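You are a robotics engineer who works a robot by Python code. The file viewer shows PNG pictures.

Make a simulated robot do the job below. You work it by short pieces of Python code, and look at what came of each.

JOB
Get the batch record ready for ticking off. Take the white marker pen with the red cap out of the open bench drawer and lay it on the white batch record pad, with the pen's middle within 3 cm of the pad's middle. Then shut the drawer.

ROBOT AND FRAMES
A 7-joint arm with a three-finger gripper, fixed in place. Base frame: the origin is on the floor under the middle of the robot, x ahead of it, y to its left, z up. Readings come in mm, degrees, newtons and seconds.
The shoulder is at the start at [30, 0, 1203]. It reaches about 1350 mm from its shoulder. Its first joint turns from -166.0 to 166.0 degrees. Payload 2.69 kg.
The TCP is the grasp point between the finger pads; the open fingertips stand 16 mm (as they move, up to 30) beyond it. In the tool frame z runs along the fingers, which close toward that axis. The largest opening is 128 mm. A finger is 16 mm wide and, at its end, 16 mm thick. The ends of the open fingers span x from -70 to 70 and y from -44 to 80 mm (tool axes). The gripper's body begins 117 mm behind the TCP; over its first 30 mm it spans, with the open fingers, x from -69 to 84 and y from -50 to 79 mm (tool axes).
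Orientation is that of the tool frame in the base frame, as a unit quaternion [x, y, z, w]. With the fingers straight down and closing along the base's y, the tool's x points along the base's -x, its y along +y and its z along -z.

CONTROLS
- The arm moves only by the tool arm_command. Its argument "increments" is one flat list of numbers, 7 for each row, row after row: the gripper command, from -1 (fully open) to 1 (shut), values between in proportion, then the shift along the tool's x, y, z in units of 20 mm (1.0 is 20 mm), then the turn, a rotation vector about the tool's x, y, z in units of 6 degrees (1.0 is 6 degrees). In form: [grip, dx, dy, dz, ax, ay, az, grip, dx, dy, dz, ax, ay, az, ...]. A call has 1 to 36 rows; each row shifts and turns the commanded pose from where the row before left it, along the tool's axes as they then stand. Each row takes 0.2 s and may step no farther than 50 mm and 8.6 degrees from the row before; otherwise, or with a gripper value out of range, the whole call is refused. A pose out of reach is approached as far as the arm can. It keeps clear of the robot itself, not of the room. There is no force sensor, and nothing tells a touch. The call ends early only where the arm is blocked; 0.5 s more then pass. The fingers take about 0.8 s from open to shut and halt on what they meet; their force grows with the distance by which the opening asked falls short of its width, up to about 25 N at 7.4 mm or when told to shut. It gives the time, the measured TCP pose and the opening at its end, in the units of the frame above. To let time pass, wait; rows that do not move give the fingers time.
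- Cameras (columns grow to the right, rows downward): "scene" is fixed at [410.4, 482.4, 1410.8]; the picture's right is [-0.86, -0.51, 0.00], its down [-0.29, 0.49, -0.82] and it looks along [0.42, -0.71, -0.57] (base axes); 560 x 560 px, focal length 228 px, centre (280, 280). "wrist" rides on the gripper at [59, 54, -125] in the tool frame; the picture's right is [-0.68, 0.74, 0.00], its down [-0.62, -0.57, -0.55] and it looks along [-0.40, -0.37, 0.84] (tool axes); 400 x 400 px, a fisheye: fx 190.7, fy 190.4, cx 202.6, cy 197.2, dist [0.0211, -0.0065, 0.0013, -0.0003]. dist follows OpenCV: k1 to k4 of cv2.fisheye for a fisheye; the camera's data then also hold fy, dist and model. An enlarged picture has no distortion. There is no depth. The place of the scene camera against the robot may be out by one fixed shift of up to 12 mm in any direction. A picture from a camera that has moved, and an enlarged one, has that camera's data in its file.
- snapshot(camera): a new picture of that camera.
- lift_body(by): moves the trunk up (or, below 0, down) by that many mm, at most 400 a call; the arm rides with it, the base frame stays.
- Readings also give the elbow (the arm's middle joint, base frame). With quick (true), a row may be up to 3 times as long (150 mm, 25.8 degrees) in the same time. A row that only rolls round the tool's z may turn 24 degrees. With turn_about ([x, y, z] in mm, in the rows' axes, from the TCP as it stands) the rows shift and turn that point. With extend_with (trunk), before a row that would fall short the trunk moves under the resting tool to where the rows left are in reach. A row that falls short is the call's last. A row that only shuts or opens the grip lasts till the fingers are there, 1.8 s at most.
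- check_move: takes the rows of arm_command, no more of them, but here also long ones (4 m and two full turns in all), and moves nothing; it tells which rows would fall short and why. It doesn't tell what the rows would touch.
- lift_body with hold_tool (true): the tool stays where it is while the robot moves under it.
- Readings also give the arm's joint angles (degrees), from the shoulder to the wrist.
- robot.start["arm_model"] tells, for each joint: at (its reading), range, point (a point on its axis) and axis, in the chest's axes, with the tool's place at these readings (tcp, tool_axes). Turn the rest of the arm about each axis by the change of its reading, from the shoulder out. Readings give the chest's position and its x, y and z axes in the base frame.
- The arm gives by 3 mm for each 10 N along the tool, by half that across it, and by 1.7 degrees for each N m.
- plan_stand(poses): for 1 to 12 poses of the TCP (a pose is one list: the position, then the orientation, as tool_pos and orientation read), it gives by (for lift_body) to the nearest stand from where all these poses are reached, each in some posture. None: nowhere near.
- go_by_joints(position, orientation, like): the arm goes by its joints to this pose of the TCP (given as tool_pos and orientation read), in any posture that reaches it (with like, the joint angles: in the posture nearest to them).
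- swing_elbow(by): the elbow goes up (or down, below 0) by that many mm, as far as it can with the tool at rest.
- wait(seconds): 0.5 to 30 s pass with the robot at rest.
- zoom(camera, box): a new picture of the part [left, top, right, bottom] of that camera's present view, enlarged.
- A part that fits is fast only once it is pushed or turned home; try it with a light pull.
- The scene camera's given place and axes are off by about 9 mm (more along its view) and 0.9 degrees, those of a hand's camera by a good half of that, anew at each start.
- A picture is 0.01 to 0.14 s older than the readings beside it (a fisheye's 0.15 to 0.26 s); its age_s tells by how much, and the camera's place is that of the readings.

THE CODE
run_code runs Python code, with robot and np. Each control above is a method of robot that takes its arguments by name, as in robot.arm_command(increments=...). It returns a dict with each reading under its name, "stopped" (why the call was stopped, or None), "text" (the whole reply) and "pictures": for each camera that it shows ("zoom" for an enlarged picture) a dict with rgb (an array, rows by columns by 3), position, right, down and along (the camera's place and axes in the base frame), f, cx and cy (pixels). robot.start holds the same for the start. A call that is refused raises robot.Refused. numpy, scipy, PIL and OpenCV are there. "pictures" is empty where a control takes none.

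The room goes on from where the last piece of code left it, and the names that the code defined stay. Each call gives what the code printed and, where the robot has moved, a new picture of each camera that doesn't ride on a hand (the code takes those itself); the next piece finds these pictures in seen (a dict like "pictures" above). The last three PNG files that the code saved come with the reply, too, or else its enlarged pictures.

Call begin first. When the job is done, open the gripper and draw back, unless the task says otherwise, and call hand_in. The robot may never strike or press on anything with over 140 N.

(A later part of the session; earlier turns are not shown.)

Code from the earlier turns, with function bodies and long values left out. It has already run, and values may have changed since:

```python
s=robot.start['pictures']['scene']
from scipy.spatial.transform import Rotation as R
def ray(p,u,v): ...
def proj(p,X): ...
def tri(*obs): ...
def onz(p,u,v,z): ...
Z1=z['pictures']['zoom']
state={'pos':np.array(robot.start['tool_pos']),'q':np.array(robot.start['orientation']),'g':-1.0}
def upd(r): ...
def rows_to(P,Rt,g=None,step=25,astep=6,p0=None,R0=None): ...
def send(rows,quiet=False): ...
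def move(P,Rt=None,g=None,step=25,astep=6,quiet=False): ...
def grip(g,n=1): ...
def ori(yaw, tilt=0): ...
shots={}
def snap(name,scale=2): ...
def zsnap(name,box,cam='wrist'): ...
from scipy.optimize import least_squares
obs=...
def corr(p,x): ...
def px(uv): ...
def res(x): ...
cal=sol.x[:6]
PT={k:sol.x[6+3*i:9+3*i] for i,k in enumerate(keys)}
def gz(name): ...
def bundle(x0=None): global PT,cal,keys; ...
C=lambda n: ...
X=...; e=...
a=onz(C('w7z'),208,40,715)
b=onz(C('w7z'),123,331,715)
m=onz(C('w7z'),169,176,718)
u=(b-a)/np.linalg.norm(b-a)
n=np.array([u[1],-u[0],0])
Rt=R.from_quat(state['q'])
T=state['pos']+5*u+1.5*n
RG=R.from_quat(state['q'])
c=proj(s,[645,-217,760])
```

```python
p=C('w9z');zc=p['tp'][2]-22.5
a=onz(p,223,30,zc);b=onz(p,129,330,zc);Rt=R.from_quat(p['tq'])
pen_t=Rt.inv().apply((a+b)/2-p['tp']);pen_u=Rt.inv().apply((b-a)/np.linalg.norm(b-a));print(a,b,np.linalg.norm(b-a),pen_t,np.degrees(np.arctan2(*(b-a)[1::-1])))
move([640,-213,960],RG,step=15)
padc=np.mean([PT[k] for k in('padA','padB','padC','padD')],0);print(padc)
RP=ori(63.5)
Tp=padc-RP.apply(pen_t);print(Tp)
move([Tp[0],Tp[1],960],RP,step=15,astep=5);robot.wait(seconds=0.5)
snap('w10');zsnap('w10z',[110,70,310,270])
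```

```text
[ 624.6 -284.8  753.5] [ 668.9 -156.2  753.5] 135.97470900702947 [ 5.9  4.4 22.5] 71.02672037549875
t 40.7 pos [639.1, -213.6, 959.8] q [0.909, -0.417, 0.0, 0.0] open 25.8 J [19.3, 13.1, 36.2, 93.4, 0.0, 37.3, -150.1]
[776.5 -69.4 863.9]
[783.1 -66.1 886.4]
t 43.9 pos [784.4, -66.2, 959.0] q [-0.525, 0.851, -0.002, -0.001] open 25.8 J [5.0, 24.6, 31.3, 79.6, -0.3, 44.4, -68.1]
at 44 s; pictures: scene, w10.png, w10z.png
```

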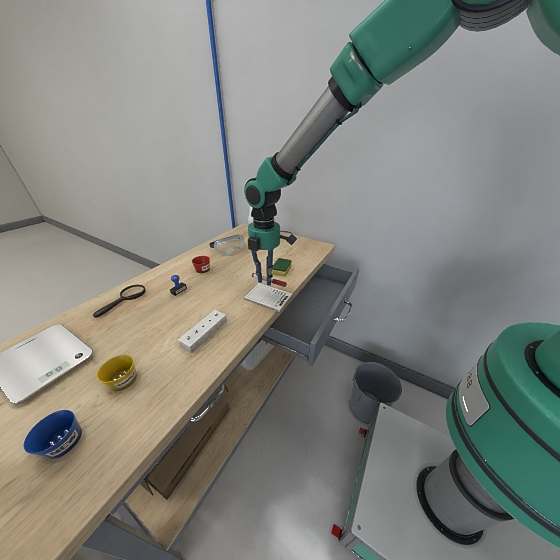

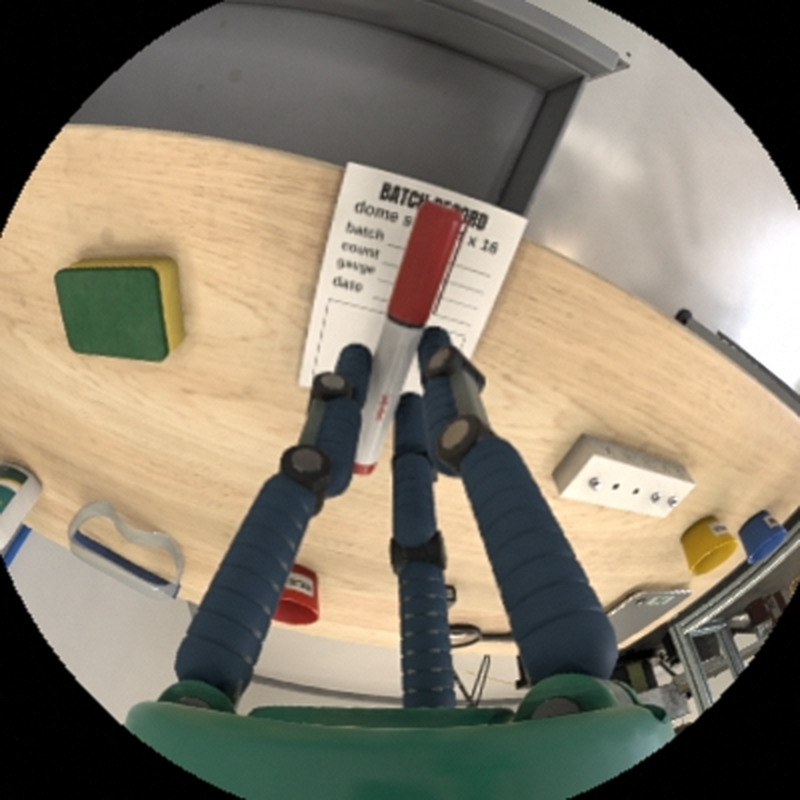

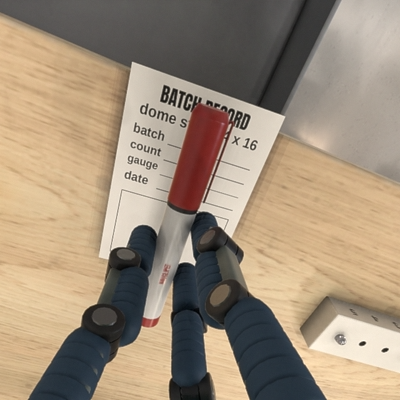

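```python
for k,uv in {'padA':(348,162),'padB':(528,217),'padD':(299,385)}.items(): obs[k]['w10']=uv
obs['padB']['w10']=(528,217)
del obs['h2']['w5']
obs['cap']['w6']=(421,208);obs['tail']['w6']=(360,419);obs['cap']['w7']=(432,215);obs['tail']['w7']=(353,473)
bundle()
move([Tp[0],Tp[1],905],RP,step=10);robot.wait(seconds=0.5)
zsnap('w11z',[110,70,310,270])
c=proj(s,[780,-68,880]);_=zsnap('s11',[int(c[0]-47),int(c[1]-57),int(c[0]+47),int(c[1]+37)],'scene')
```

```text
[-0.2 -0.2  0.8] [ 2.2  7.2 -0.2] 0.5238452241864232
cap [ 628.9 -287.   715.7] [0.3 1.8 1.6 0.5 1.2 1.8 2.5 0.6 0.8]
tail [ 674.7 -159.1  718.1] [2.4 1.8 0.9 0.2 1.5 0.2 0.5 1.1 0.9]
padA [ 705.  -126.7  865.9] [1.2 0.4 1.  1.7 0.5 1.  0.5 0.7]
padB [698.9 -22.7 867. ] [2.5 2.3 0.7 0.9 1.4]
padC [850.4 -12.2 861. ] [1.7 1.2 1.9 1.4 1.3]
padD [ 851.2 -117.5  866.5] [0.7 1.3 0.8 1.2 0.5 1.4 1.1 1.9]
bench [ 711.7 -627.7  855.8] [0.5 1.5 1.6 1.4]
fLout [547.9   7.2 813.5] [1.8 1.2 1.  1.8 1.1 0.3]
fLin [563.3   6.2 812.7] [1.9 0.8 2.1 0.6 0.4 0.2]
fRout [ 546.6 -525.6  813.1] [1.5 1.8 0.6]
fRin [ 562.  -524.5  815.3] [0.7 1.4 0.8]
h1 [ 542.6 -321.5  753.8] [2.5 1.8 1. ]
h2 [ 542.5 -193.9  756.6] [4.5 1.9 1.2 2.2 3.8]
t 46.2 pos [782.9, -67.6, 905.4] q [-0.526, 0.851, 0.002, -0.001] open 25.8 J [5.1, 27.9, 32.9, 78.6, 0.2, 40.8, -68.7]
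at 47 s; pictures: scene, w11z.png, s11.png
```

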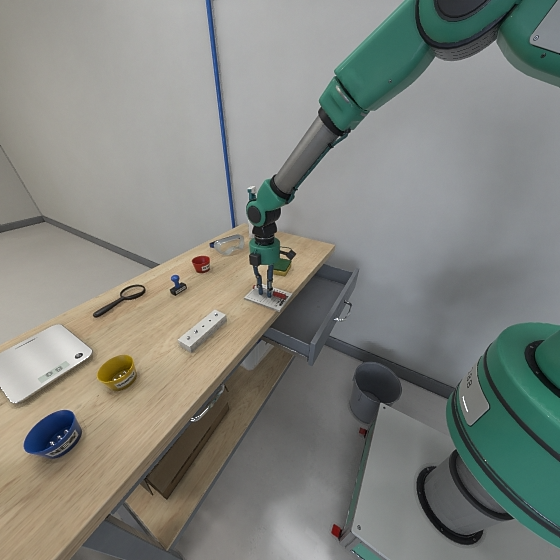

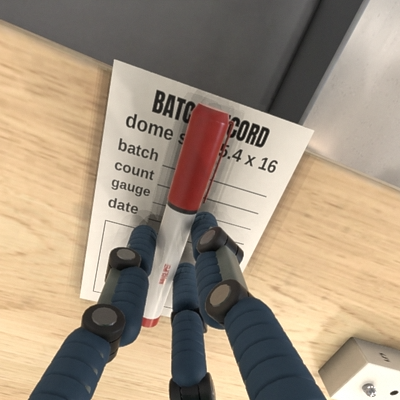

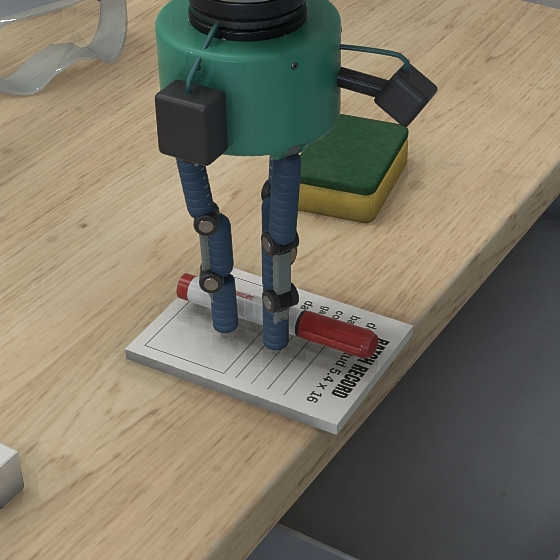

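```python
p=shots['s11'];Rt=R.from_quat(p['tq']);r=25.8/2+8
off=[]
for az,uv in((90,(275,344)),(210,(226,327))):
    T=p['tp']+Rt.apply([r*np.cos(np.radians(az)),r*np.sin(np.radians(az)),28]);print(az,proj(p,T),uv);off.append(proj(p,T)-uv)
off=np.mean(off,0)
print(tri((p,*(off+(413,326))),(C('w11z'),114,59)),tri((p,*(off+(336,427))),(C('w11z'),314,130)))
print(tri((C('w10z'),132,62),(C('w11z'),114,59)),tri((C('w10z'),285,116),(C('w11z'),314,130)),tri((C('w10z'),99,257),(C('w11z'),80,297)))
```

```text
90 [294.1 364.9] (275, 344)
210 [243.3 348.1] (226, 327)
(array([ 704.5, -124.9,  869.9]), array([0.6, 0.6])) (array([699.5, -21.5, 868.6]), array([0.4, 0.4]))
(array([ 706.1, -130.6,  837. ]), array([0.2, 0.2])) (array([699.5, -25.9, 878.1]), array([0.2, 0.2])) (array([ 855.4, -117.8,  863.5]), array([0.5, 0.5]))
at 47 s; pictures: none, as the robot has not moved
```

```python
move([Tp[0]+1,Tp[1],896],RP,step=3);upd(robot.wait(seconds=0.5));print(state['pos'])
c=proj(s,[780,-68,880]);box=[int(c[0]-47),int(c[1]-57),int(c[0]+47),int(c[1]+37)];_=zsnap('s12',box,'scene')
_=zsnap('w12z',[110,70,310,270])
```

```text
t 47.6 pos [783.6, -65.2, 898.2] q [-0.525, 0.851, -0.002, 0.002] open 25.8 J [4.9, 28.2, 33.2, 78.6, 0.0, 39.7, -68.4]
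[784.  -65.1 898. ]
at 48 s; pictures: scene, s12.png, w12z.png
```

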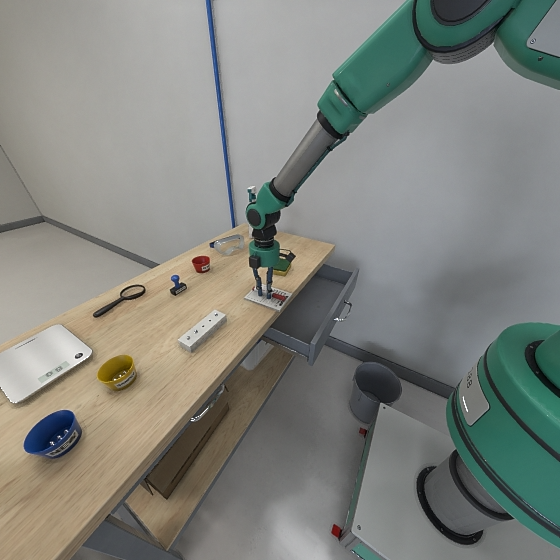

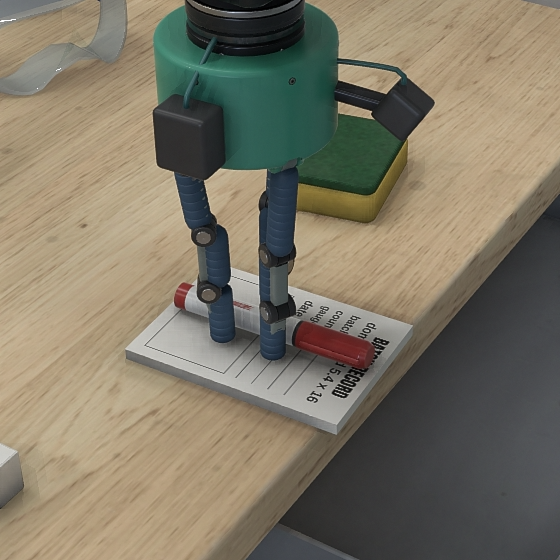

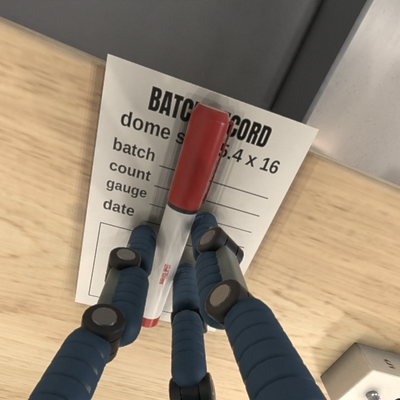

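```python
send([[state['g'],0,0,0.05,0,0,0]]*2);upd(robot.wait(seconds=0.5));print(state['pos'],state['q'])
_=zsnap('s13',box,'scene')
_=zsnap('w13z',[110,70,310,270])
```

```text
t 48.7 pos [784.1, -65.1, 898.0] q [-0.526, 0.851, 0.0, 0.0] open 25.8 J [4.9, 28.3, 33.1, 78.4, -0.1, 40.1, -68.2]
[784.1 -64.8 897.9] [-0.5  0.9 -0.   0. ]
at 49 s; pictures: scene, s13.png, w13z.png
```

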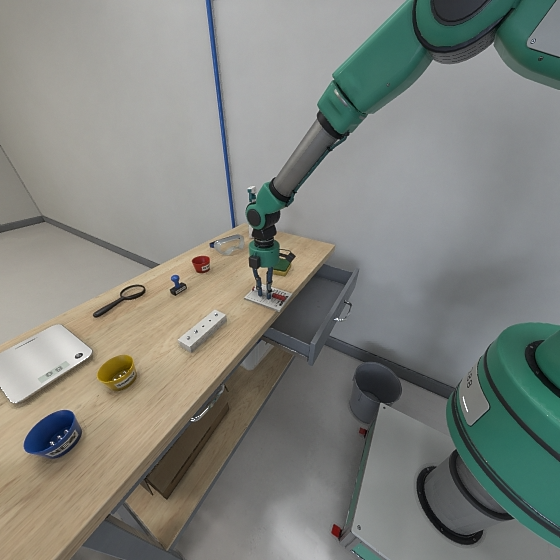

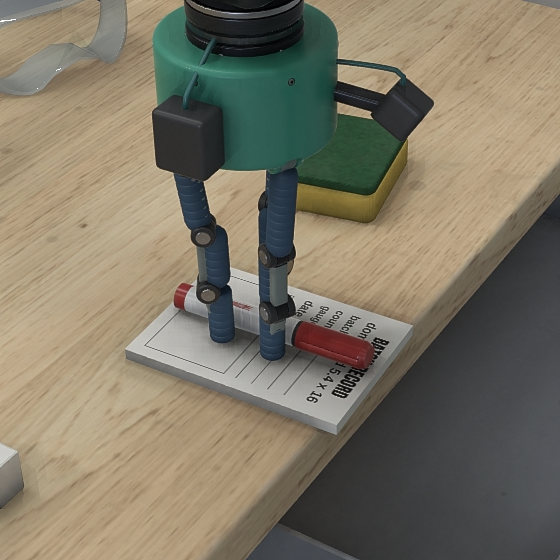

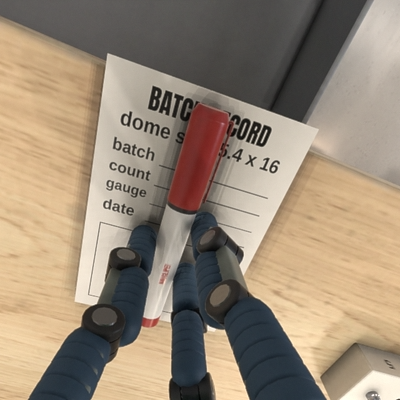

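```python
for i in range(4):
    send([[state['g'],0,0,-0.075,0,0,0]]);upd(robot.wait(seconds=0.5));print(state['pos'])
    if state['pos'][2]>898.6:break
send([[g,0,0,0,0,0,0] for g in(0.68,0.62,0.56,0.5,0.45,0.4,0.35,0.3,0.2,0.1,0.1)]);upd(robot.wait(seconds=1.0))
_=zsnap('s14',box,'scene')
_=zsnap('w14z',[110,70,310,270])
```

```text
t 49.6 pos [784.1, -64.7, 898.0] q [-0.526, 0.851, 0.0, 0.0] open 25.8 J [4.9, 28.3, 33.1, 78.5, -0.1, 40.0, -68.2]
[784. -65. 898.]
t 50.8 pos [783.2, -64.7, 898.1] q [-0.526, 0.851, -0.001, 0.002] open 25.8 J [4.9, 28.1, 33.3, 78.7, 0.0, 39.7, -68.3]
[783.3 -64.7 898. ]
t 51.5 pos [783.4, -64.7, 898.1] q [-0.526, 0.851, 0.0, 0.001] open 25.8 J [4.9, 28.2, 33.2, 78.6, 0.0, 39.9, -68.3]
[783.4 -64.7 898.1]
t 52.6 pos [782.8, -64.0, 899.4] q [-0.526, 0.851, -0.001, 0.003] open 25.8 J [4.9, 28.0, 33.2, 78.7, 0.1, 39.8, -68.4]
[782.8 -64.1 899.3]
t 56.2 pos [783.0, -64.5, 899.0] q [-0.526, 0.851, 0.0, 0.003] open 57.5 J [4.9, 28.0, 33.2, 78.7, 0.1, 39.9, -68.4]
at 57 s; pictures: scene, s14.png, w14z.png
```

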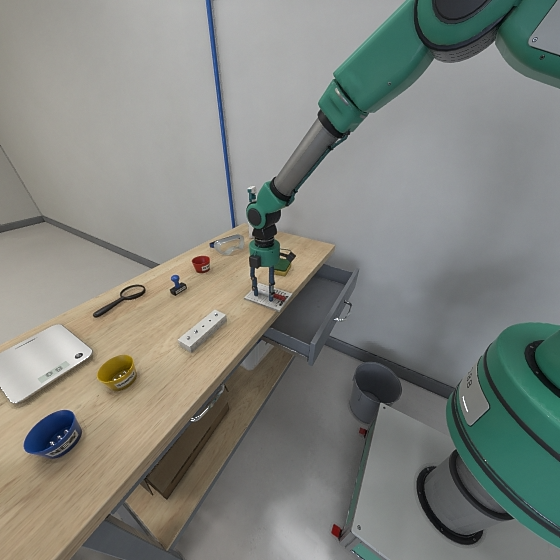

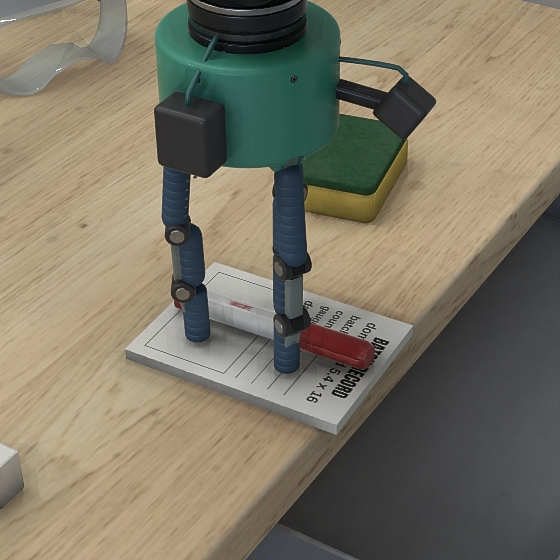

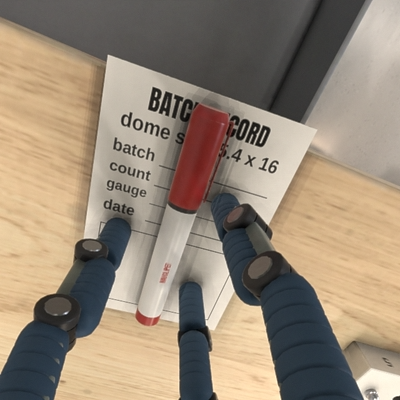

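```python
move([783,-64.5,930],RP,step=6)
move([783,-64.5,1000],RP,step=20);robot.wait(seconds=0.5)
_=zsnap('s15',box,'scene')
_=zsnap('w15z',[130,60,290,220])
print(robot.check_move(increments=[float(x) for r in rows_to([480,-258,960],ori(45,35),step=30) for x in r])['text'])
```

```text
t 58.9 pos [784.9, -65.3, 930.3] q [-0.526, 0.851, -0.002, -0.001] open 57.5 J [4.8, 26.2, 32.2, 79.2, -0.3, 42.5, -68.0]
t 60.1 pos [780.6, -63.3, 999.5] q [-0.526, 0.851, 0.002, 0.0] open 57.5 J [4.9, 22.1, 30.1, 80.5, 0.2, 47.5, -68.5]
every row is in reach
at 61 s; pictures: scene, s15.png, w15z.png
```

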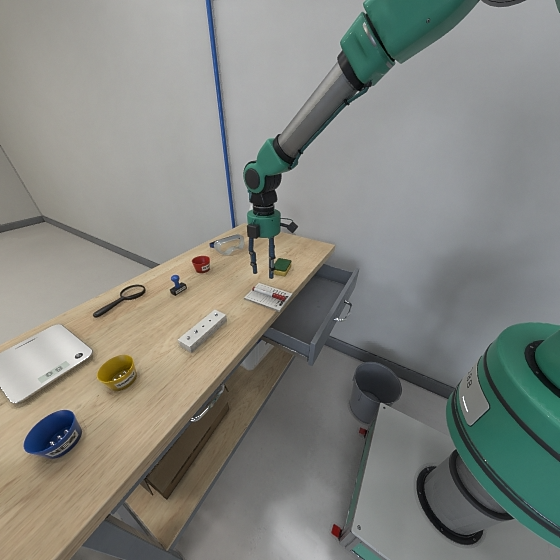

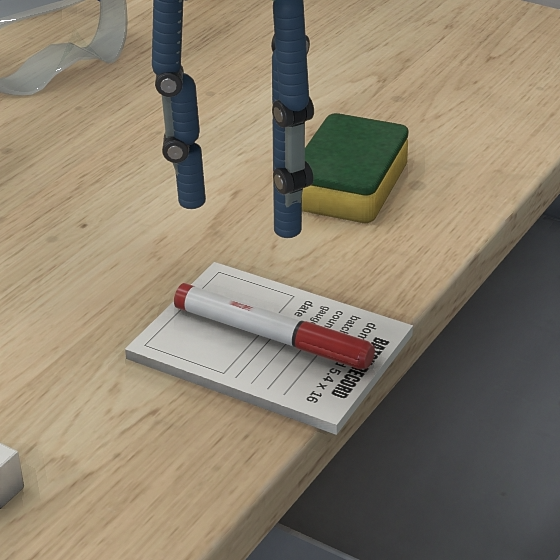

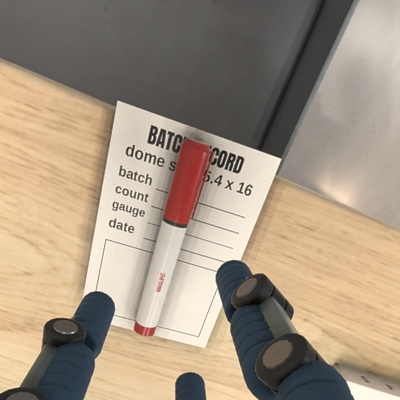

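```python
p=C('w15z');a=onz(p,198,142,877);b=onz(p,144,332,877);A=onz(p,117,100,868);B=onz(p,281,159,868);Cc=onz(p,205,348,868)
print((a+b)/2,(A+Cc)/2,A,B,Cc)
def chain(L):
    p0=state['pos'];R0=R.from_quat(state['q']);rows=[]
    for P,Rt in L:
        rows+=rows_to(P,Rt,p0=p0,R0=R0,step=48,astep=8);p0=np.array(P,float);R0=Rt
    return [float(x) for r in rows for x in r]
for tilt in(25,35,45,55):
    Ro=ori(-45,tilt)
    print(tilt,robot.check_move(increments=chain([([560,-258,980],Ro),([440,-258,900],Ro),([440,-258,790],Ro),([690,-258,790],Ro)]))['text'])
```

```text
[776.7 -70.1 877. ] [776.4 -69.  868. ] [ 705.7 -125.5  868. ] [700.3 -21.1 868. ] [847.1 -12.5 868. ]
25 every row is in reach
35 every row is in reach
45 every row is in reach
55 every row is in reach
at 61 s; pictures: scene
```

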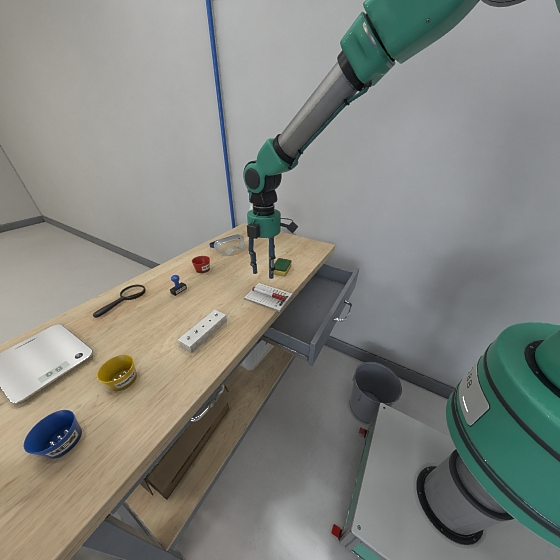

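```python
RQ=ori(-30,60)
print(robot.check_move(increments=chain([([560,-258,980],ori(-30,30)),([450,-258,900],RQ),([440,-258,770],RQ),([700,-258,770],RQ)]))['text'])
move([560,-258,980],ori(-30,30),astep=6)
move([470,-258,900],RQ,step=20,astep=5);robot.wait(seconds=0.5);snap('w16')
_=zsnap('s16',[140,300,320,480],'scene')
```

```text
every row is in reach
t 64.5 pos [561.3, -260.9, 982.0] q [0.248, 0.933, 0.067, 0.251] open 57.5 J [33.7, -15.1, 60.9, 101.6, 67.2, 17.7, -66.5]
STOPPED stopped in row 7: the arm was blocked (arm near the robot's body); the commanded pose is now the measured one
t 67.2 pos [493.0, -258.5, 922.6] q [0.233, 0.867, 0.113, 0.426] open 57.5 J [46.6, -33.2, 93.5, 96.6, 114.5, 38.9, -123.3]
at 68 s; pictures: scene, w16.png, s16.png
```

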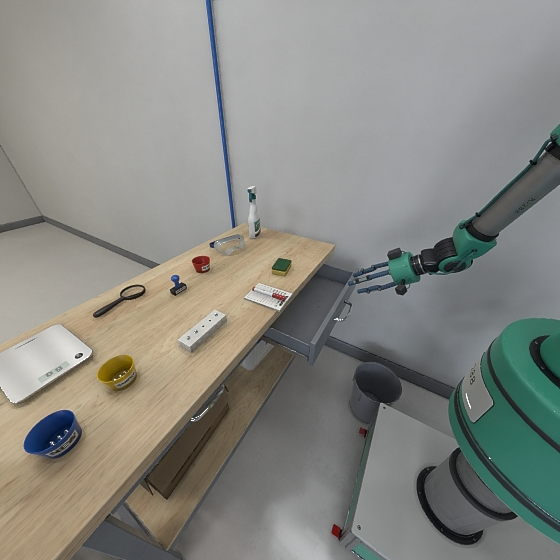

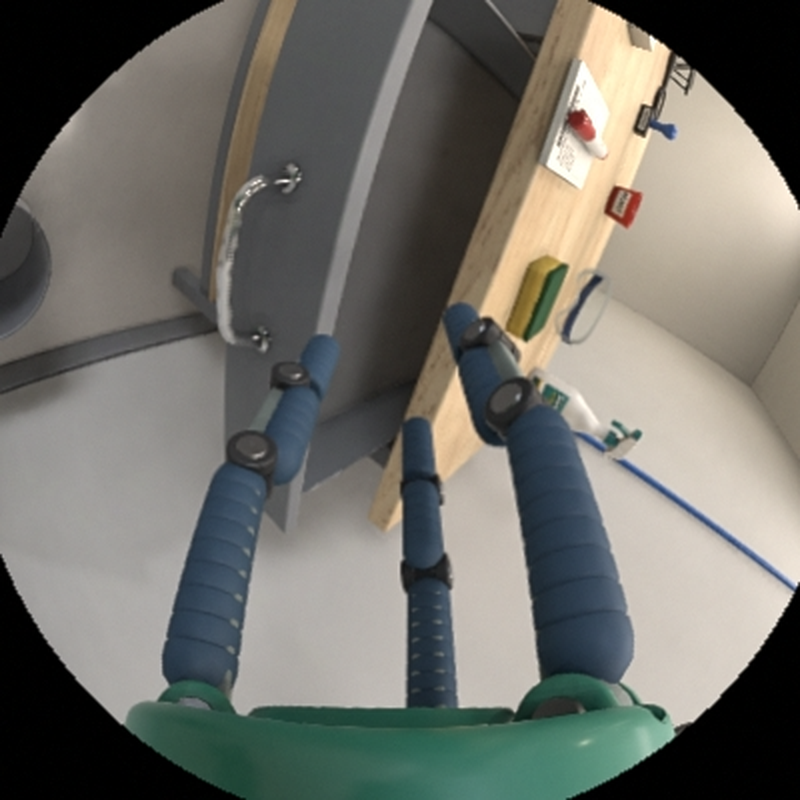

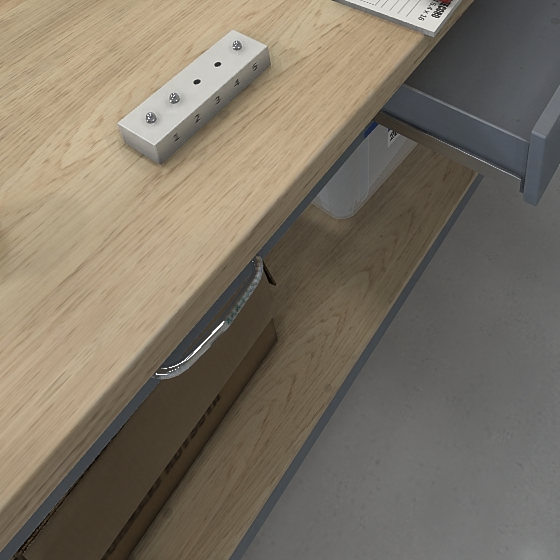

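```python
print(state['last']['text'])
move([580,-258,990],ori(-30,20),step=20,astep=5);print(state['last']['elbow'],state['last']['chest position'])
print('h2',tri((C('w16'),*px((291,178))),(C('w1'),*px((318,234))),(C('w2'),*px((318,118))),(C('w3'),*px((568,242)))))
print('h1',tri((C('w16'),*px((260,338))),(C('w0'),*px((365,213))),(C('w3'),*px((458,176))),(C('w2'),*px((209,84)))))
for n_,uv in(('w16',(228,258)),('w1',(262,250)),('w2',(268,62)),('w3',(530,176)),('w5',(571,230)),('f1',(235,232))):
    print(n_,onz(C(n_),*px(uv),756),onz(C(n_),*px(uv),750))
```

```text
time_s: 67.2
tool_pos: [493.0, -258.5, 922.6]
orientation: [0.233, 0.867, 0.113, 0.426]
opening: 57.5
joint angles: [46.6, -33.2, 93.5, 96.6, 114.5, 38.9, -123.3]
elbow: [105.4, -78.0, 1544.1]
joints allow a turn about the tool's z of: [330.0, -50.0]
trunk travel left (down, up): [-175.0, 175.0]
chest position: [0.2, -1.4, 1217.6]
chest axes: [[1.0, -0.0001, 0.0002], [0.0001, 1.0, 0.0005], [-0.0002, -0.0005, 1.0]]
stopped in row 7: the arm was blocked (arm near the robot's body); the commanded pose is now the measured one
t 69.7 pos [580.7, -258.3, 989.4] q [0.256, 0.951, 0.045, 0.166] open 57.5 J [29.5, 10.7, 26.1, 116.3, 46.2, 13.5, -43.3]
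[247.7, -124.8, 1685.3] [0.7, -0.3, 1221.1]
h2 (array([ 543.1, -193.8,  760.7]), array([3.1, 2.5, 1.3, 3.2]))
h1 (array([ 543.6, -321.4,  757.8]), array([1.3, 2.2, 1.8, 2.5]))
w16 [ 509.7 -253.2  756. ] [ 513.2 -255.3  750. ]
w1 [ 508.4 -246.3  756. ] [ 507.6 -248.8  750. ]
w2 [ 505.2 -267.   756. ] [ 504.3 -269.6  750. ]
w3 [ 506.4 -263.   756. ] [ 505.5 -261.3  750. ]
w5 [ 502.7 -264.8  756. ] [ 500.  -263.9  750. ]
f1 [ 502.4 -252.4  756. ] [ 501.1 -254.9  750. ]
at 70 s; pictures: scene
```

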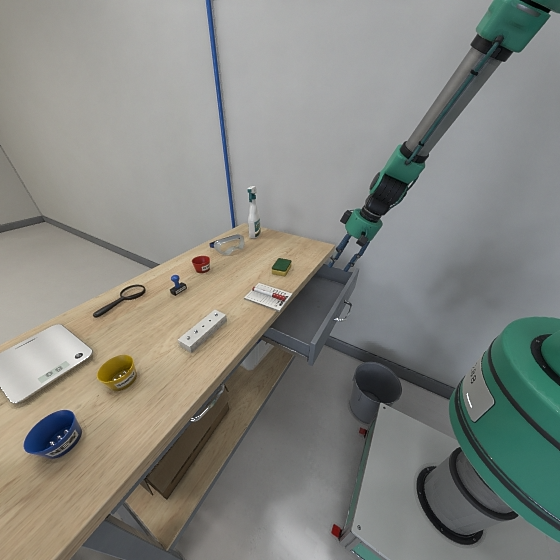

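```python
r=upd(robot.lift_body(by=165,hold_tool=True));print(r['text'])
# scene camera correction from known points
sp=[('padA',Z1,(233,237),[705,-126,868]),('padB',Z1,(184,301),[700,-21.5,868]),('padC',Z1,(53,252),[848,-12.5,868]),('padD',Z1,(108,198),[852,-117.3,868]),
('tail',Z1,(266,336),PT['tail']),('cap',Z1,(347,286),PT['cap']),('h1',Z1,(432,266),[545,-321.5,759]),('h2',Z1,(393,333),[545,-194,759]),('b',Z1,(392,56),PT['bench'])]
def scorr(p,x):
    q=dict(p);dR=R.from_rotvec(x[:3]);q['position']=p['position']+x[3:6]
    for k in('right','down','along'):q[k]=dR.apply(p[k])
    return q
f=lambda x:np.r_[x[:3]/np.radians(.9),x[3:]/10,np.concatenate([(proj(scorr(p,x),X)-uv)/2 for _,p,uv,X in sp])]
sc=least_squares(f,np.zeros(6),loss='soft_l1',x_scale='jac').x;print(np.degrees(sc[:3]),sc[3:],f(sc)[6:]*2)
S=lambda n:scorr(shots[n],sc)
print('own bar',onz(scorr(Z1,sc),443,307,760))
print('neighbour bar',onz(S('s16'),200,348,760),onz(S('s16'),240,300,760),onz(C('w2'),*px((590,431)),760))
print('bench edge',onz(S('s16'),280,190,857))
```

```text
time_s: 72.2
tool_pos: [580.7, -256.9, 986.2]
orientation: [0.256, 0.951, 0.046, 0.166]
opening: 57.5
joint angles: [29.5, 12.5, 26.8, 116.0, 53.5, 12.2, -50.8]
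elbow: [262.7, -133.0, 1692.2]
out of reach, approached as far as the arm can: row 1
trunk travel left (down, up): [-187.0, 163.0]
chest position: [0.9, 0.6, 1239.9]
chest axes: [[1.0, -0.0001, -0.0001], [0.0001, 1.0, 0.0], [0.0001, 0.0, 1.0]]
[ 0.3  0.6 -0.2] [-3.8 -2.8 -8.1] [ 0.6  0.9  1.  -0.6 -2.1  0.8  0.6  0.2  0.2 -0.5 -0.  -0.3 -2.1 -0.3
  0.1 -0.3  1.   0.4]
own bar [ 511.  -259.3  760. ]
neighbour bar [729.6 324.1 760. ] [729.3 275.3 760. ] [725.7 280.4 760. ]
bench edge [719.2 214.6 857. ]
at 72 s; pictures: scene
```

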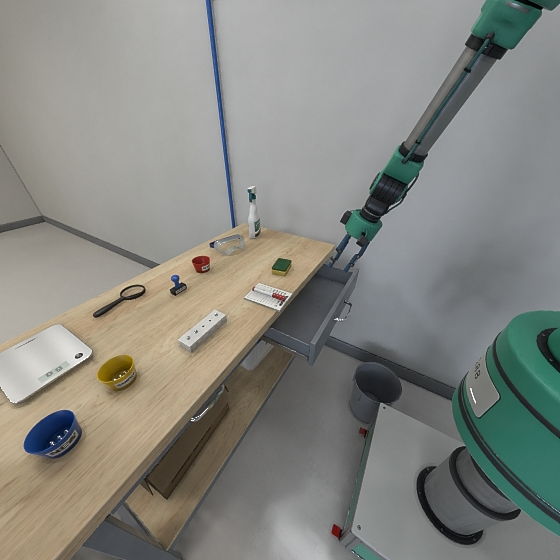

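```python
r=upd(robot.lift_body(by=140));print(r['text'])
for yaw in(90,-30):
  for tilt in(30,40):
    Ro=ori(yaw,tilt)
    print(yaw,tilt,robot.check_move(increments=chain([([560,-258,960],ori(yaw,15)),([465,-258,880],ori(yaw,20)),([460,-258,775],Ro),([600,-258,775],Ro),([700,-258,775],ori(yaw,50))]))['text'])
```

```text
time_s: 74.5
tool_pos: [579.9, -257.2, 1127.4]
orientation: [0.256, 0.951, 0.046, 0.166]
opening: 57.5
joint angles: [29.5, 13.0, 25.5, 116.7, 53.4, 12.2, -50.7]
elbow: [264.8, -130.9, 1836.1]
trunk travel left (down, up): [-327.0, 23.0]
chest position: [0.2, -0.1, 1377.5]
chest axes: [[1.0, -0.0001, 0.0], [0.0001, 1.0, 0.0], [0.0, 0.0, 1.0]]
90 30 would fall short: row 19, 20, 21, 22, 27, 28 (row 19: joint 3, 7 at its end (1 is at the shoulder); short by 44.0 mm and 3.0 degrees; another posture of the arm reaches the last pose; with extend_with the robot looks for a place from which the rows are in reach)
90 40 would fall short: row 19, 20, 21, 22 (row 19: joint 3, 7 at its end (1 is at the shoulder); short by 44.0 mm and 3.0 degrees; another posture of the arm reaches the last pose; with extend_with the robot looks for a place from which the rows are in reach)
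-30 30 every row is in reach
-30 40 every row is in reach
at 74 s; pictures: scene
```

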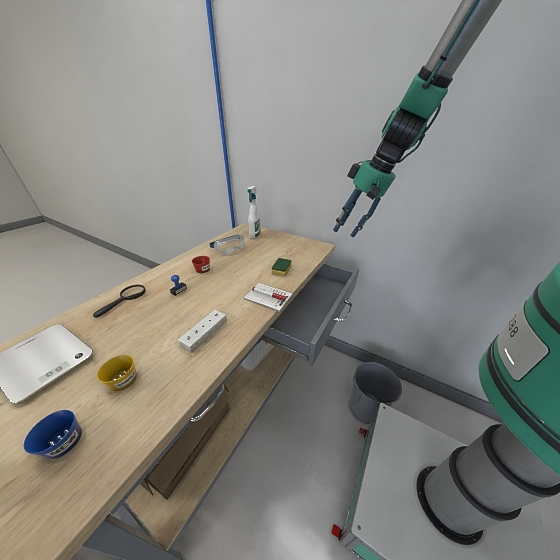

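```python
grip(1.0)
r=move([540,-258,950],ori(-30,18),step=25)
if not r['stopped']: r=move([462,-258,870],ori(-30,22),step=20,astep=4)
if not r['stopped']: r=move([458,-258,762],ori(-30,32),step=12,astep=3)
upd(robot.wait(seconds=0.5));print(state['last']['text'])
snap('w17');_=zsnap('s17',[270,240,410,380],'scene')
```

```text
t 75.4 pos [580.8, -256.2, 1128.3] q [0.256, 0.951, 0.046, 0.166] open 2.3 J [29.5, 13.0, 25.4, 116.8, 53.3, 12.2, -50.6]
t 77.5 pos [538.2, -258.4, 948.4] q [0.255, 0.954, 0.04, 0.153] open 2.3 J [31.4, 3.4, 70.8, 87.6, 75.2, 9.7, -75.2]
t 79.1 pos [461.2, -257.6, 871.9] q [0.252, 0.949, 0.049, 0.182] open 2.3 J [38.2, -6.6, 91.3, 80.7, 101.3, 13.6, -108.0]
t 81.5 pos [459.9, -258.7, 760.7] q [0.253, 0.927, 0.071, 0.266] open 2.3 J [42.5, 13.2, 93.6, 70.5, 134.4, 30.0, -146.0]
time_s: 82.0
tool_pos: [460.0, -258.7, 760.7]
orientation: [0.253, 0.928, 0.072, 0.265]
opening: 2.3
joint angles: [42.5, 13.2, 93.6, 70.5, 134.4, 30.0, -146.0]
elbow: [262.0, -213.2, 1506.1]
trunk travel left (down, up): [-307.0, 43.0]
chest position: [-1.2, -0.9, 1360.0]
chest axes: [[1.0, -0.0001, -0.0001], [0.0001, 1.0, 0.0001], [0.0001, -0.0001, 1.0]]
at 82 s; pictures: scene, w17.png, s17.png
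```

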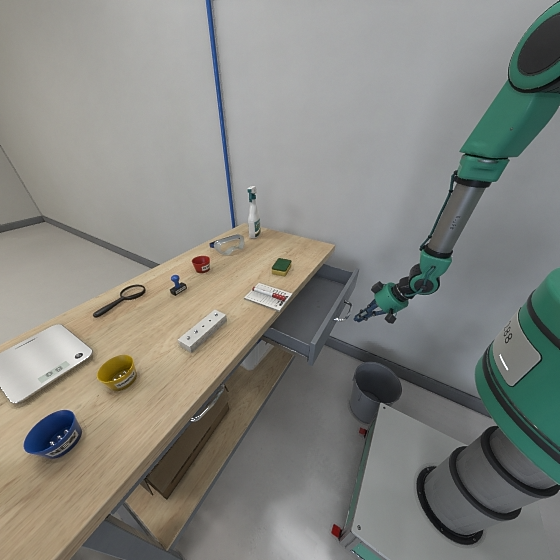

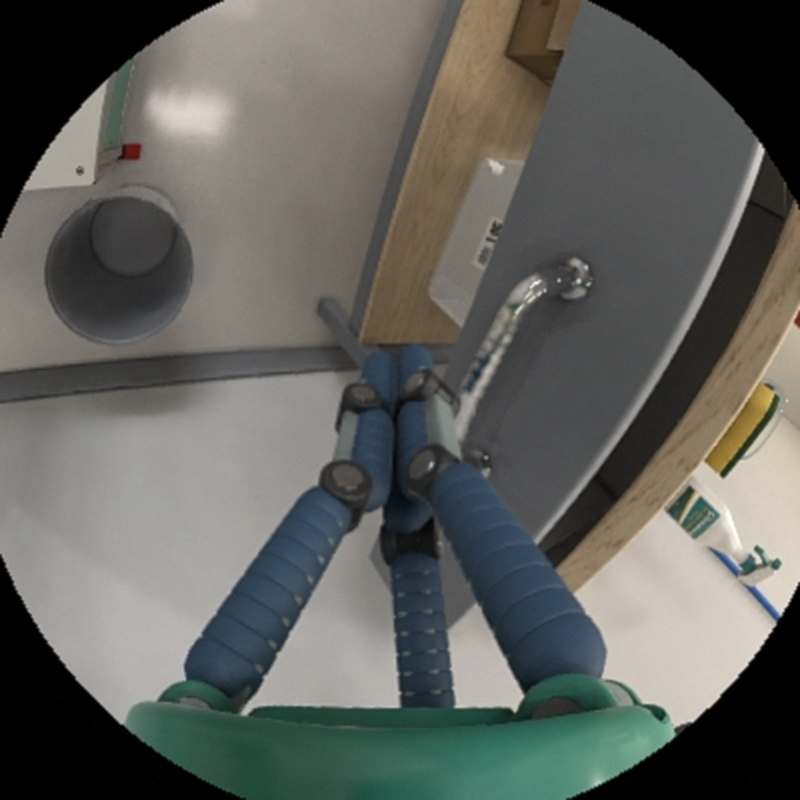

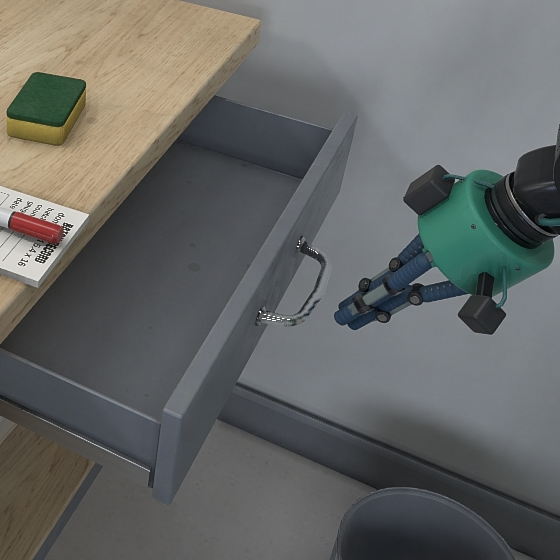

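```python
print(tri((C('w17'),*px((573,278))),(S('s17'),261,317),(C('w16'),*px((291,178)))),tri((C('w17'),*px((480,462))),(S('s17'),301,245),(C('w16'),*px((260,338)))))
RQ=ori(-30,32)
r=move([480,-258,759],RQ,step=5)
r=move([520,-258,759],RQ,step=5);upd(robot.wait(seconds=0.5));print(state['pos'])
snap('w18');_=zsnap('s18',[270,240,410,380],'scene')
```

```text
(array([ 546.3, -195.3,  758.1]), array([0.6, 1.4, 1.8])) (array([ 544.7, -321.2,  758.4]), array([1.3, 0.6, 0.7]))
t 83.5 pos [480.7, -258.4, 759.9] q [0.248, 0.928, 0.07, 0.268] open 2.3 J [40.5, 19.9, 88.6, 70.3, 138.4, 31.3, -148.9]
t 85.4 pos [517.4, -257.8, 758.2] q [0.248, 0.929, 0.07, 0.267] open 2.3 J [37.1, 23.5, 85.5, 68.2, 140.2, 29.8, -146.9]
[ 517.5 -257.8  758.2]
at 86 s; pictures: scene, w18.png, s18.png
```

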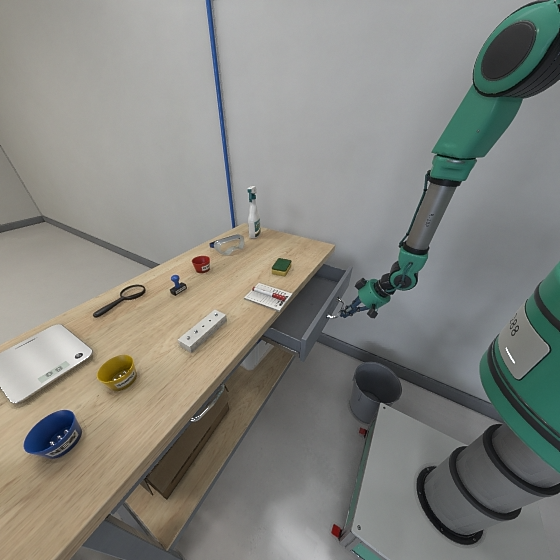

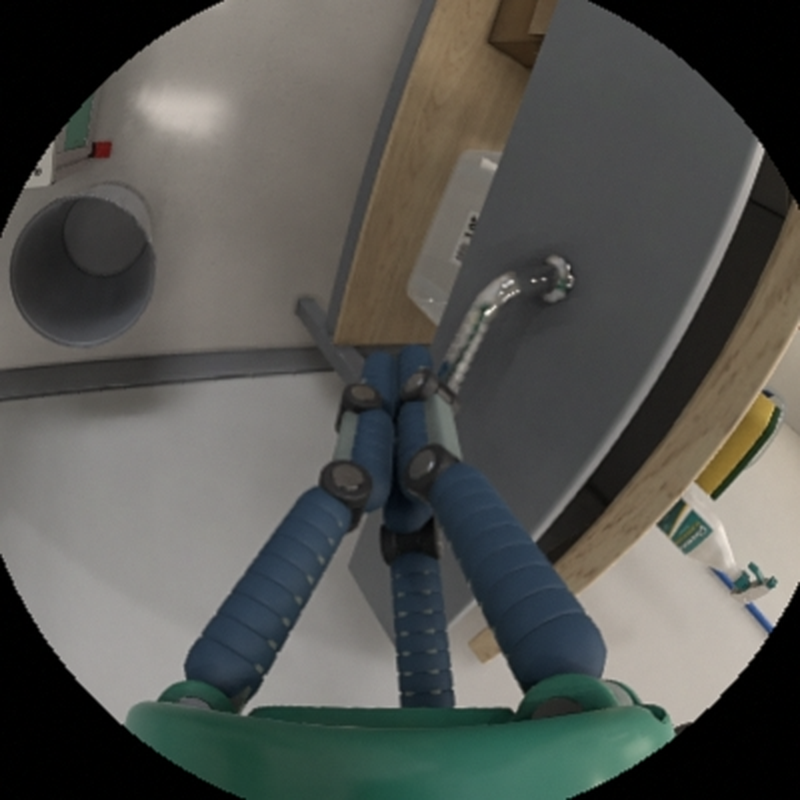

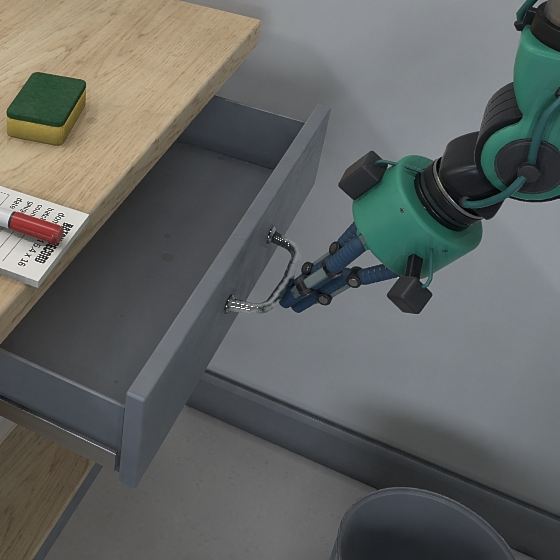

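```python
def push(dx,step=6,quiet=False):
    n=int(np.ceil(abs(dx)/step));d=RQ.inv().apply([dx/n,0,0])/20
    return send([[1.0,*d,0,0,0]]*n,quiet)
cmdx=520
push(135,7);cmdx+=135;upd(robot.wait(seconds=0.5));print(cmdx,state['pos'])
snap('w19');_=zsnap('s19',[240,230,380,370],'scene')
```

```text
t 90.3 pos [654.5, -256.7, 756.0] q [0.247, 0.929, 0.074, 0.265] open 2.3 J [28.5, 33.2, 75.3, 60.2, 138.0, 22.7, -135.2]
655 [ 654.5 -256.7  756. ]
at 91 s; pictures: scene, w19.png, s19.png
```

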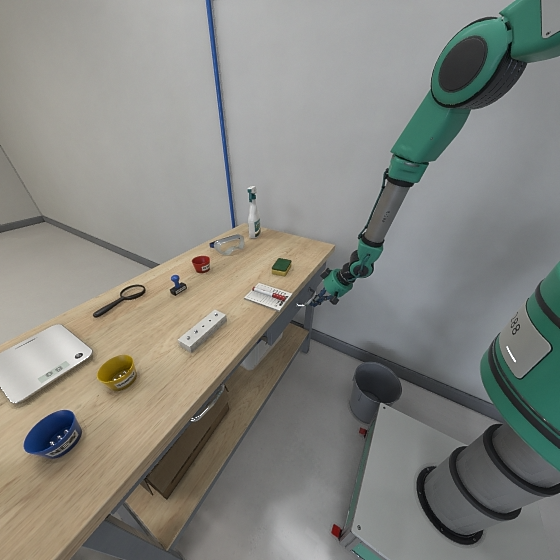

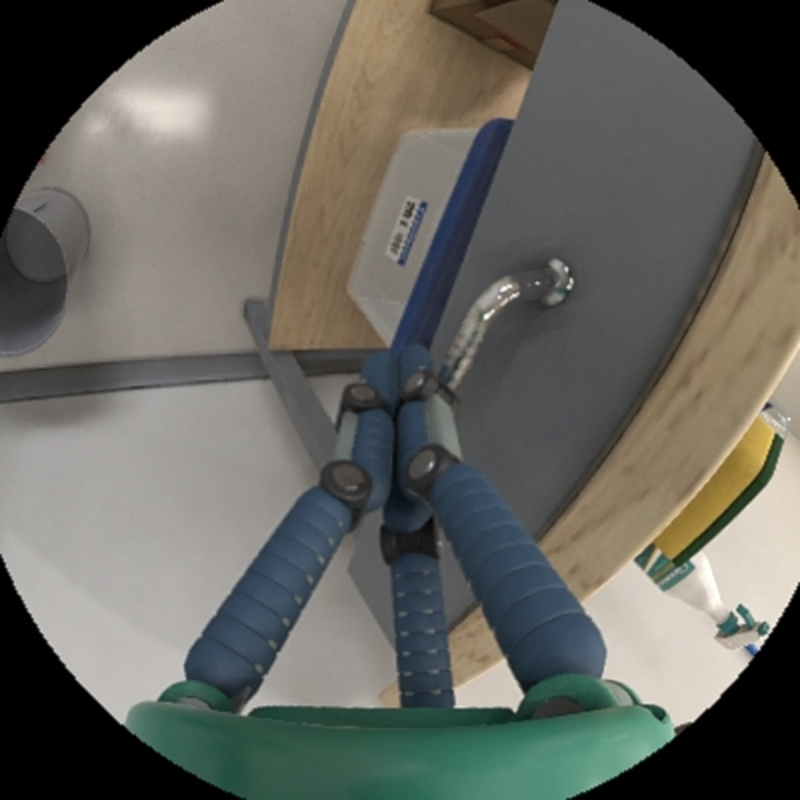

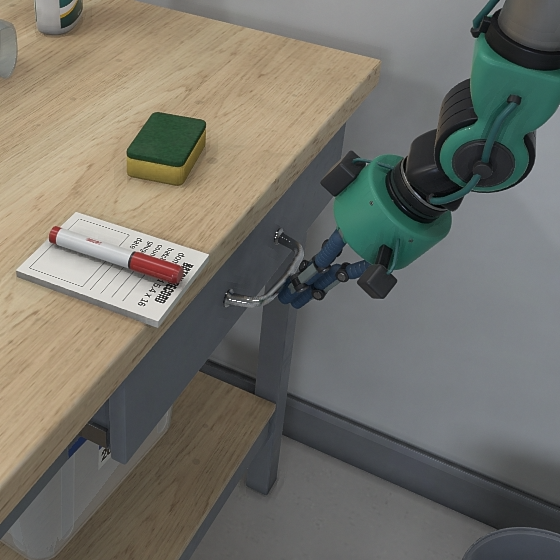

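```python
push(18,4);cmdx+=18
for i in range(14):
    r=push(3,3,True);cmdx+=3;upd(robot.wait(seconds=0.5))
    ang=np.degrees((RQ.inv()*R.from_quat(state['q'])).magnitude())
    print(cmdx,state['pos'],round(cmdx-state['pos'][0],1),round(ang,2),state['last']['opening'])
    if r['stopped'] or cmdx-state['pos'][0]>4.5:break
snap('w20');_=zsnap('s20',[240,230,380,370],'scene')
```

```text
t 92.1 pos [670.4, -257.2, 756.6] q [0.246, 0.93, 0.074, 0.264] open 2.3 J [27.7, 34.4, 73.8, 59.4, 137.0, 21.7, -133.4]
676 [ 673.5 -257.4  757.3] 2.5 0.54 2.3
679 [ 677.7 -256.4  757.5] 1.3 0.47 2.3
682 [ 680.4 -256.3  757.3] 1.6 0.54 2.3
685 [ 683.5 -256.4  758.1] 1.5 0.54 2.3
688 [ 688.  -256.2  757.9] 0.0 0.45 2.3
691 [ 691.5 -257.1  759.2] -0.5 0.45 2.3
694 [ 694.6 -256.3  757.8] -0.6 0.45 2.3
697 [ 698.5 -256.4  758.7] -1.5 0.45 2.3
700 [ 700.3 -255.6  757.9] -0.3 0.45 2.3
703 [ 703.8 -255.4  758.2] -0.8 0.45 2.3
706 [ 703.9 -255.4  758.2] 2.1 0.29 2.3
709 [ 704.8 -256.2  757.2] 4.2 0.4 2.3
712 [ 705.9 -256.1  757.2] 6.1 0.44 2.3
at 106 s; pictures: scene, w20.png, s20.png
```

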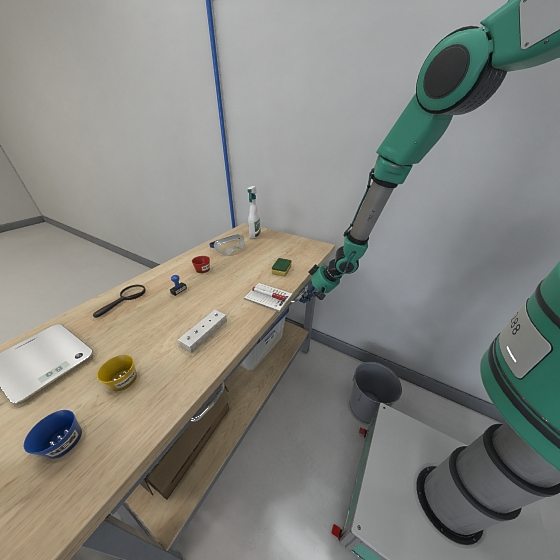

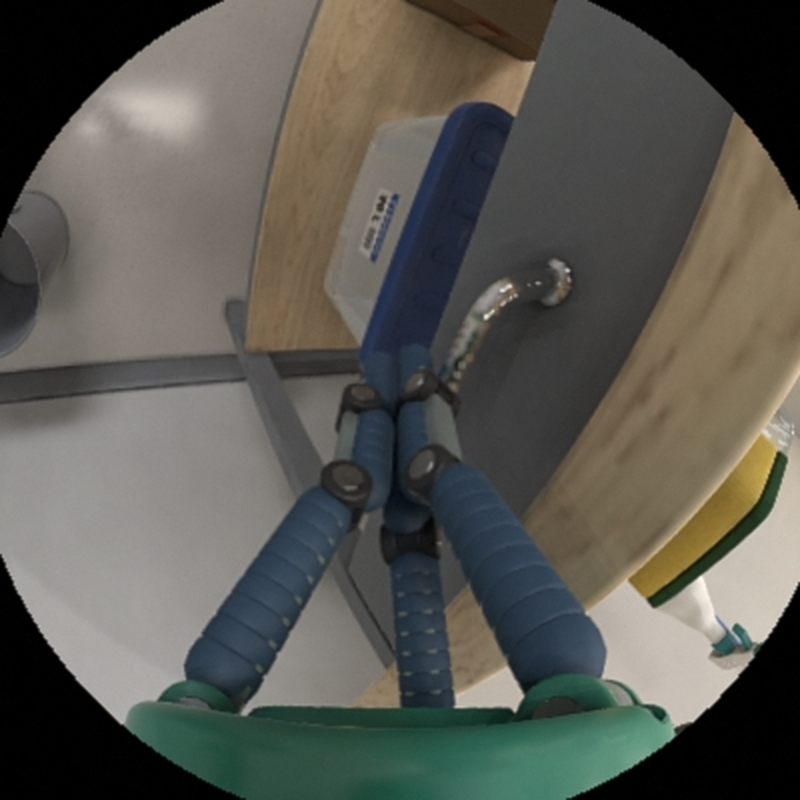

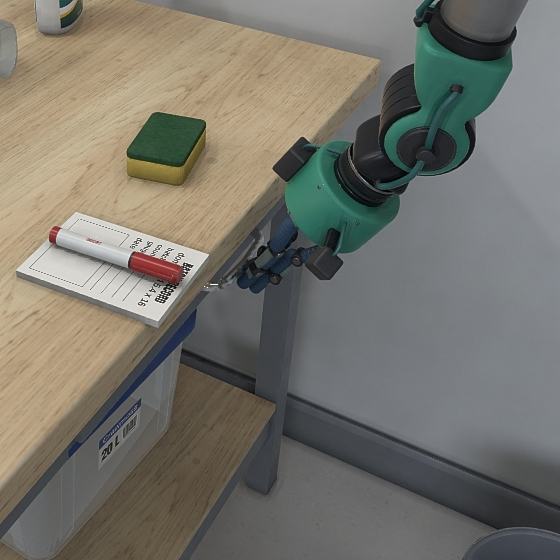

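```python
push(-30,5);push(-70,14)
r=move([590,-150,790],ori(-30,35),step=20);robot.wait(seconds=0.5);snap('w21')
r=move([590,40,790],ori(-30,35),step=20);robot.wait(seconds=0.5);snap('w22')
_=zsnap('s22',[160,250,350,440],'scene')
```

```text
t 107.6 pos [683.0, -255.8, 757.8] q [0.245, 0.929, 0.073, 0.267] open 2.3 J [27.1, 35.8, 73.1, 58.2, 137.3, 21.5, -133.1]
t 109.1 pos [613.4, -256.7, 758.4] q [0.245, 0.929, 0.073, 0.267] open 2.3 J [30.8, 29.8, 80.2, 61.0, 138.7, 25.0, -138.6]
t 110.8 pos [591.0, -149.3, 788.3] q [0.249, 0.921, 0.078, 0.29] open 2.3 J [20.4, 20.7, 89.4, 65.3, 156.9, 30.7, -146.6]
t 112.5 pos [589.1, -75.4, 790.8] q [0.245, 0.922, 0.088, 0.286] open 2.3 J [11.6, 15.6, 93.6, 66.0, 164.2, 30.3, -145.7]
at 113 s; pictures: scene, w21.png, w22.png, s22.png
```

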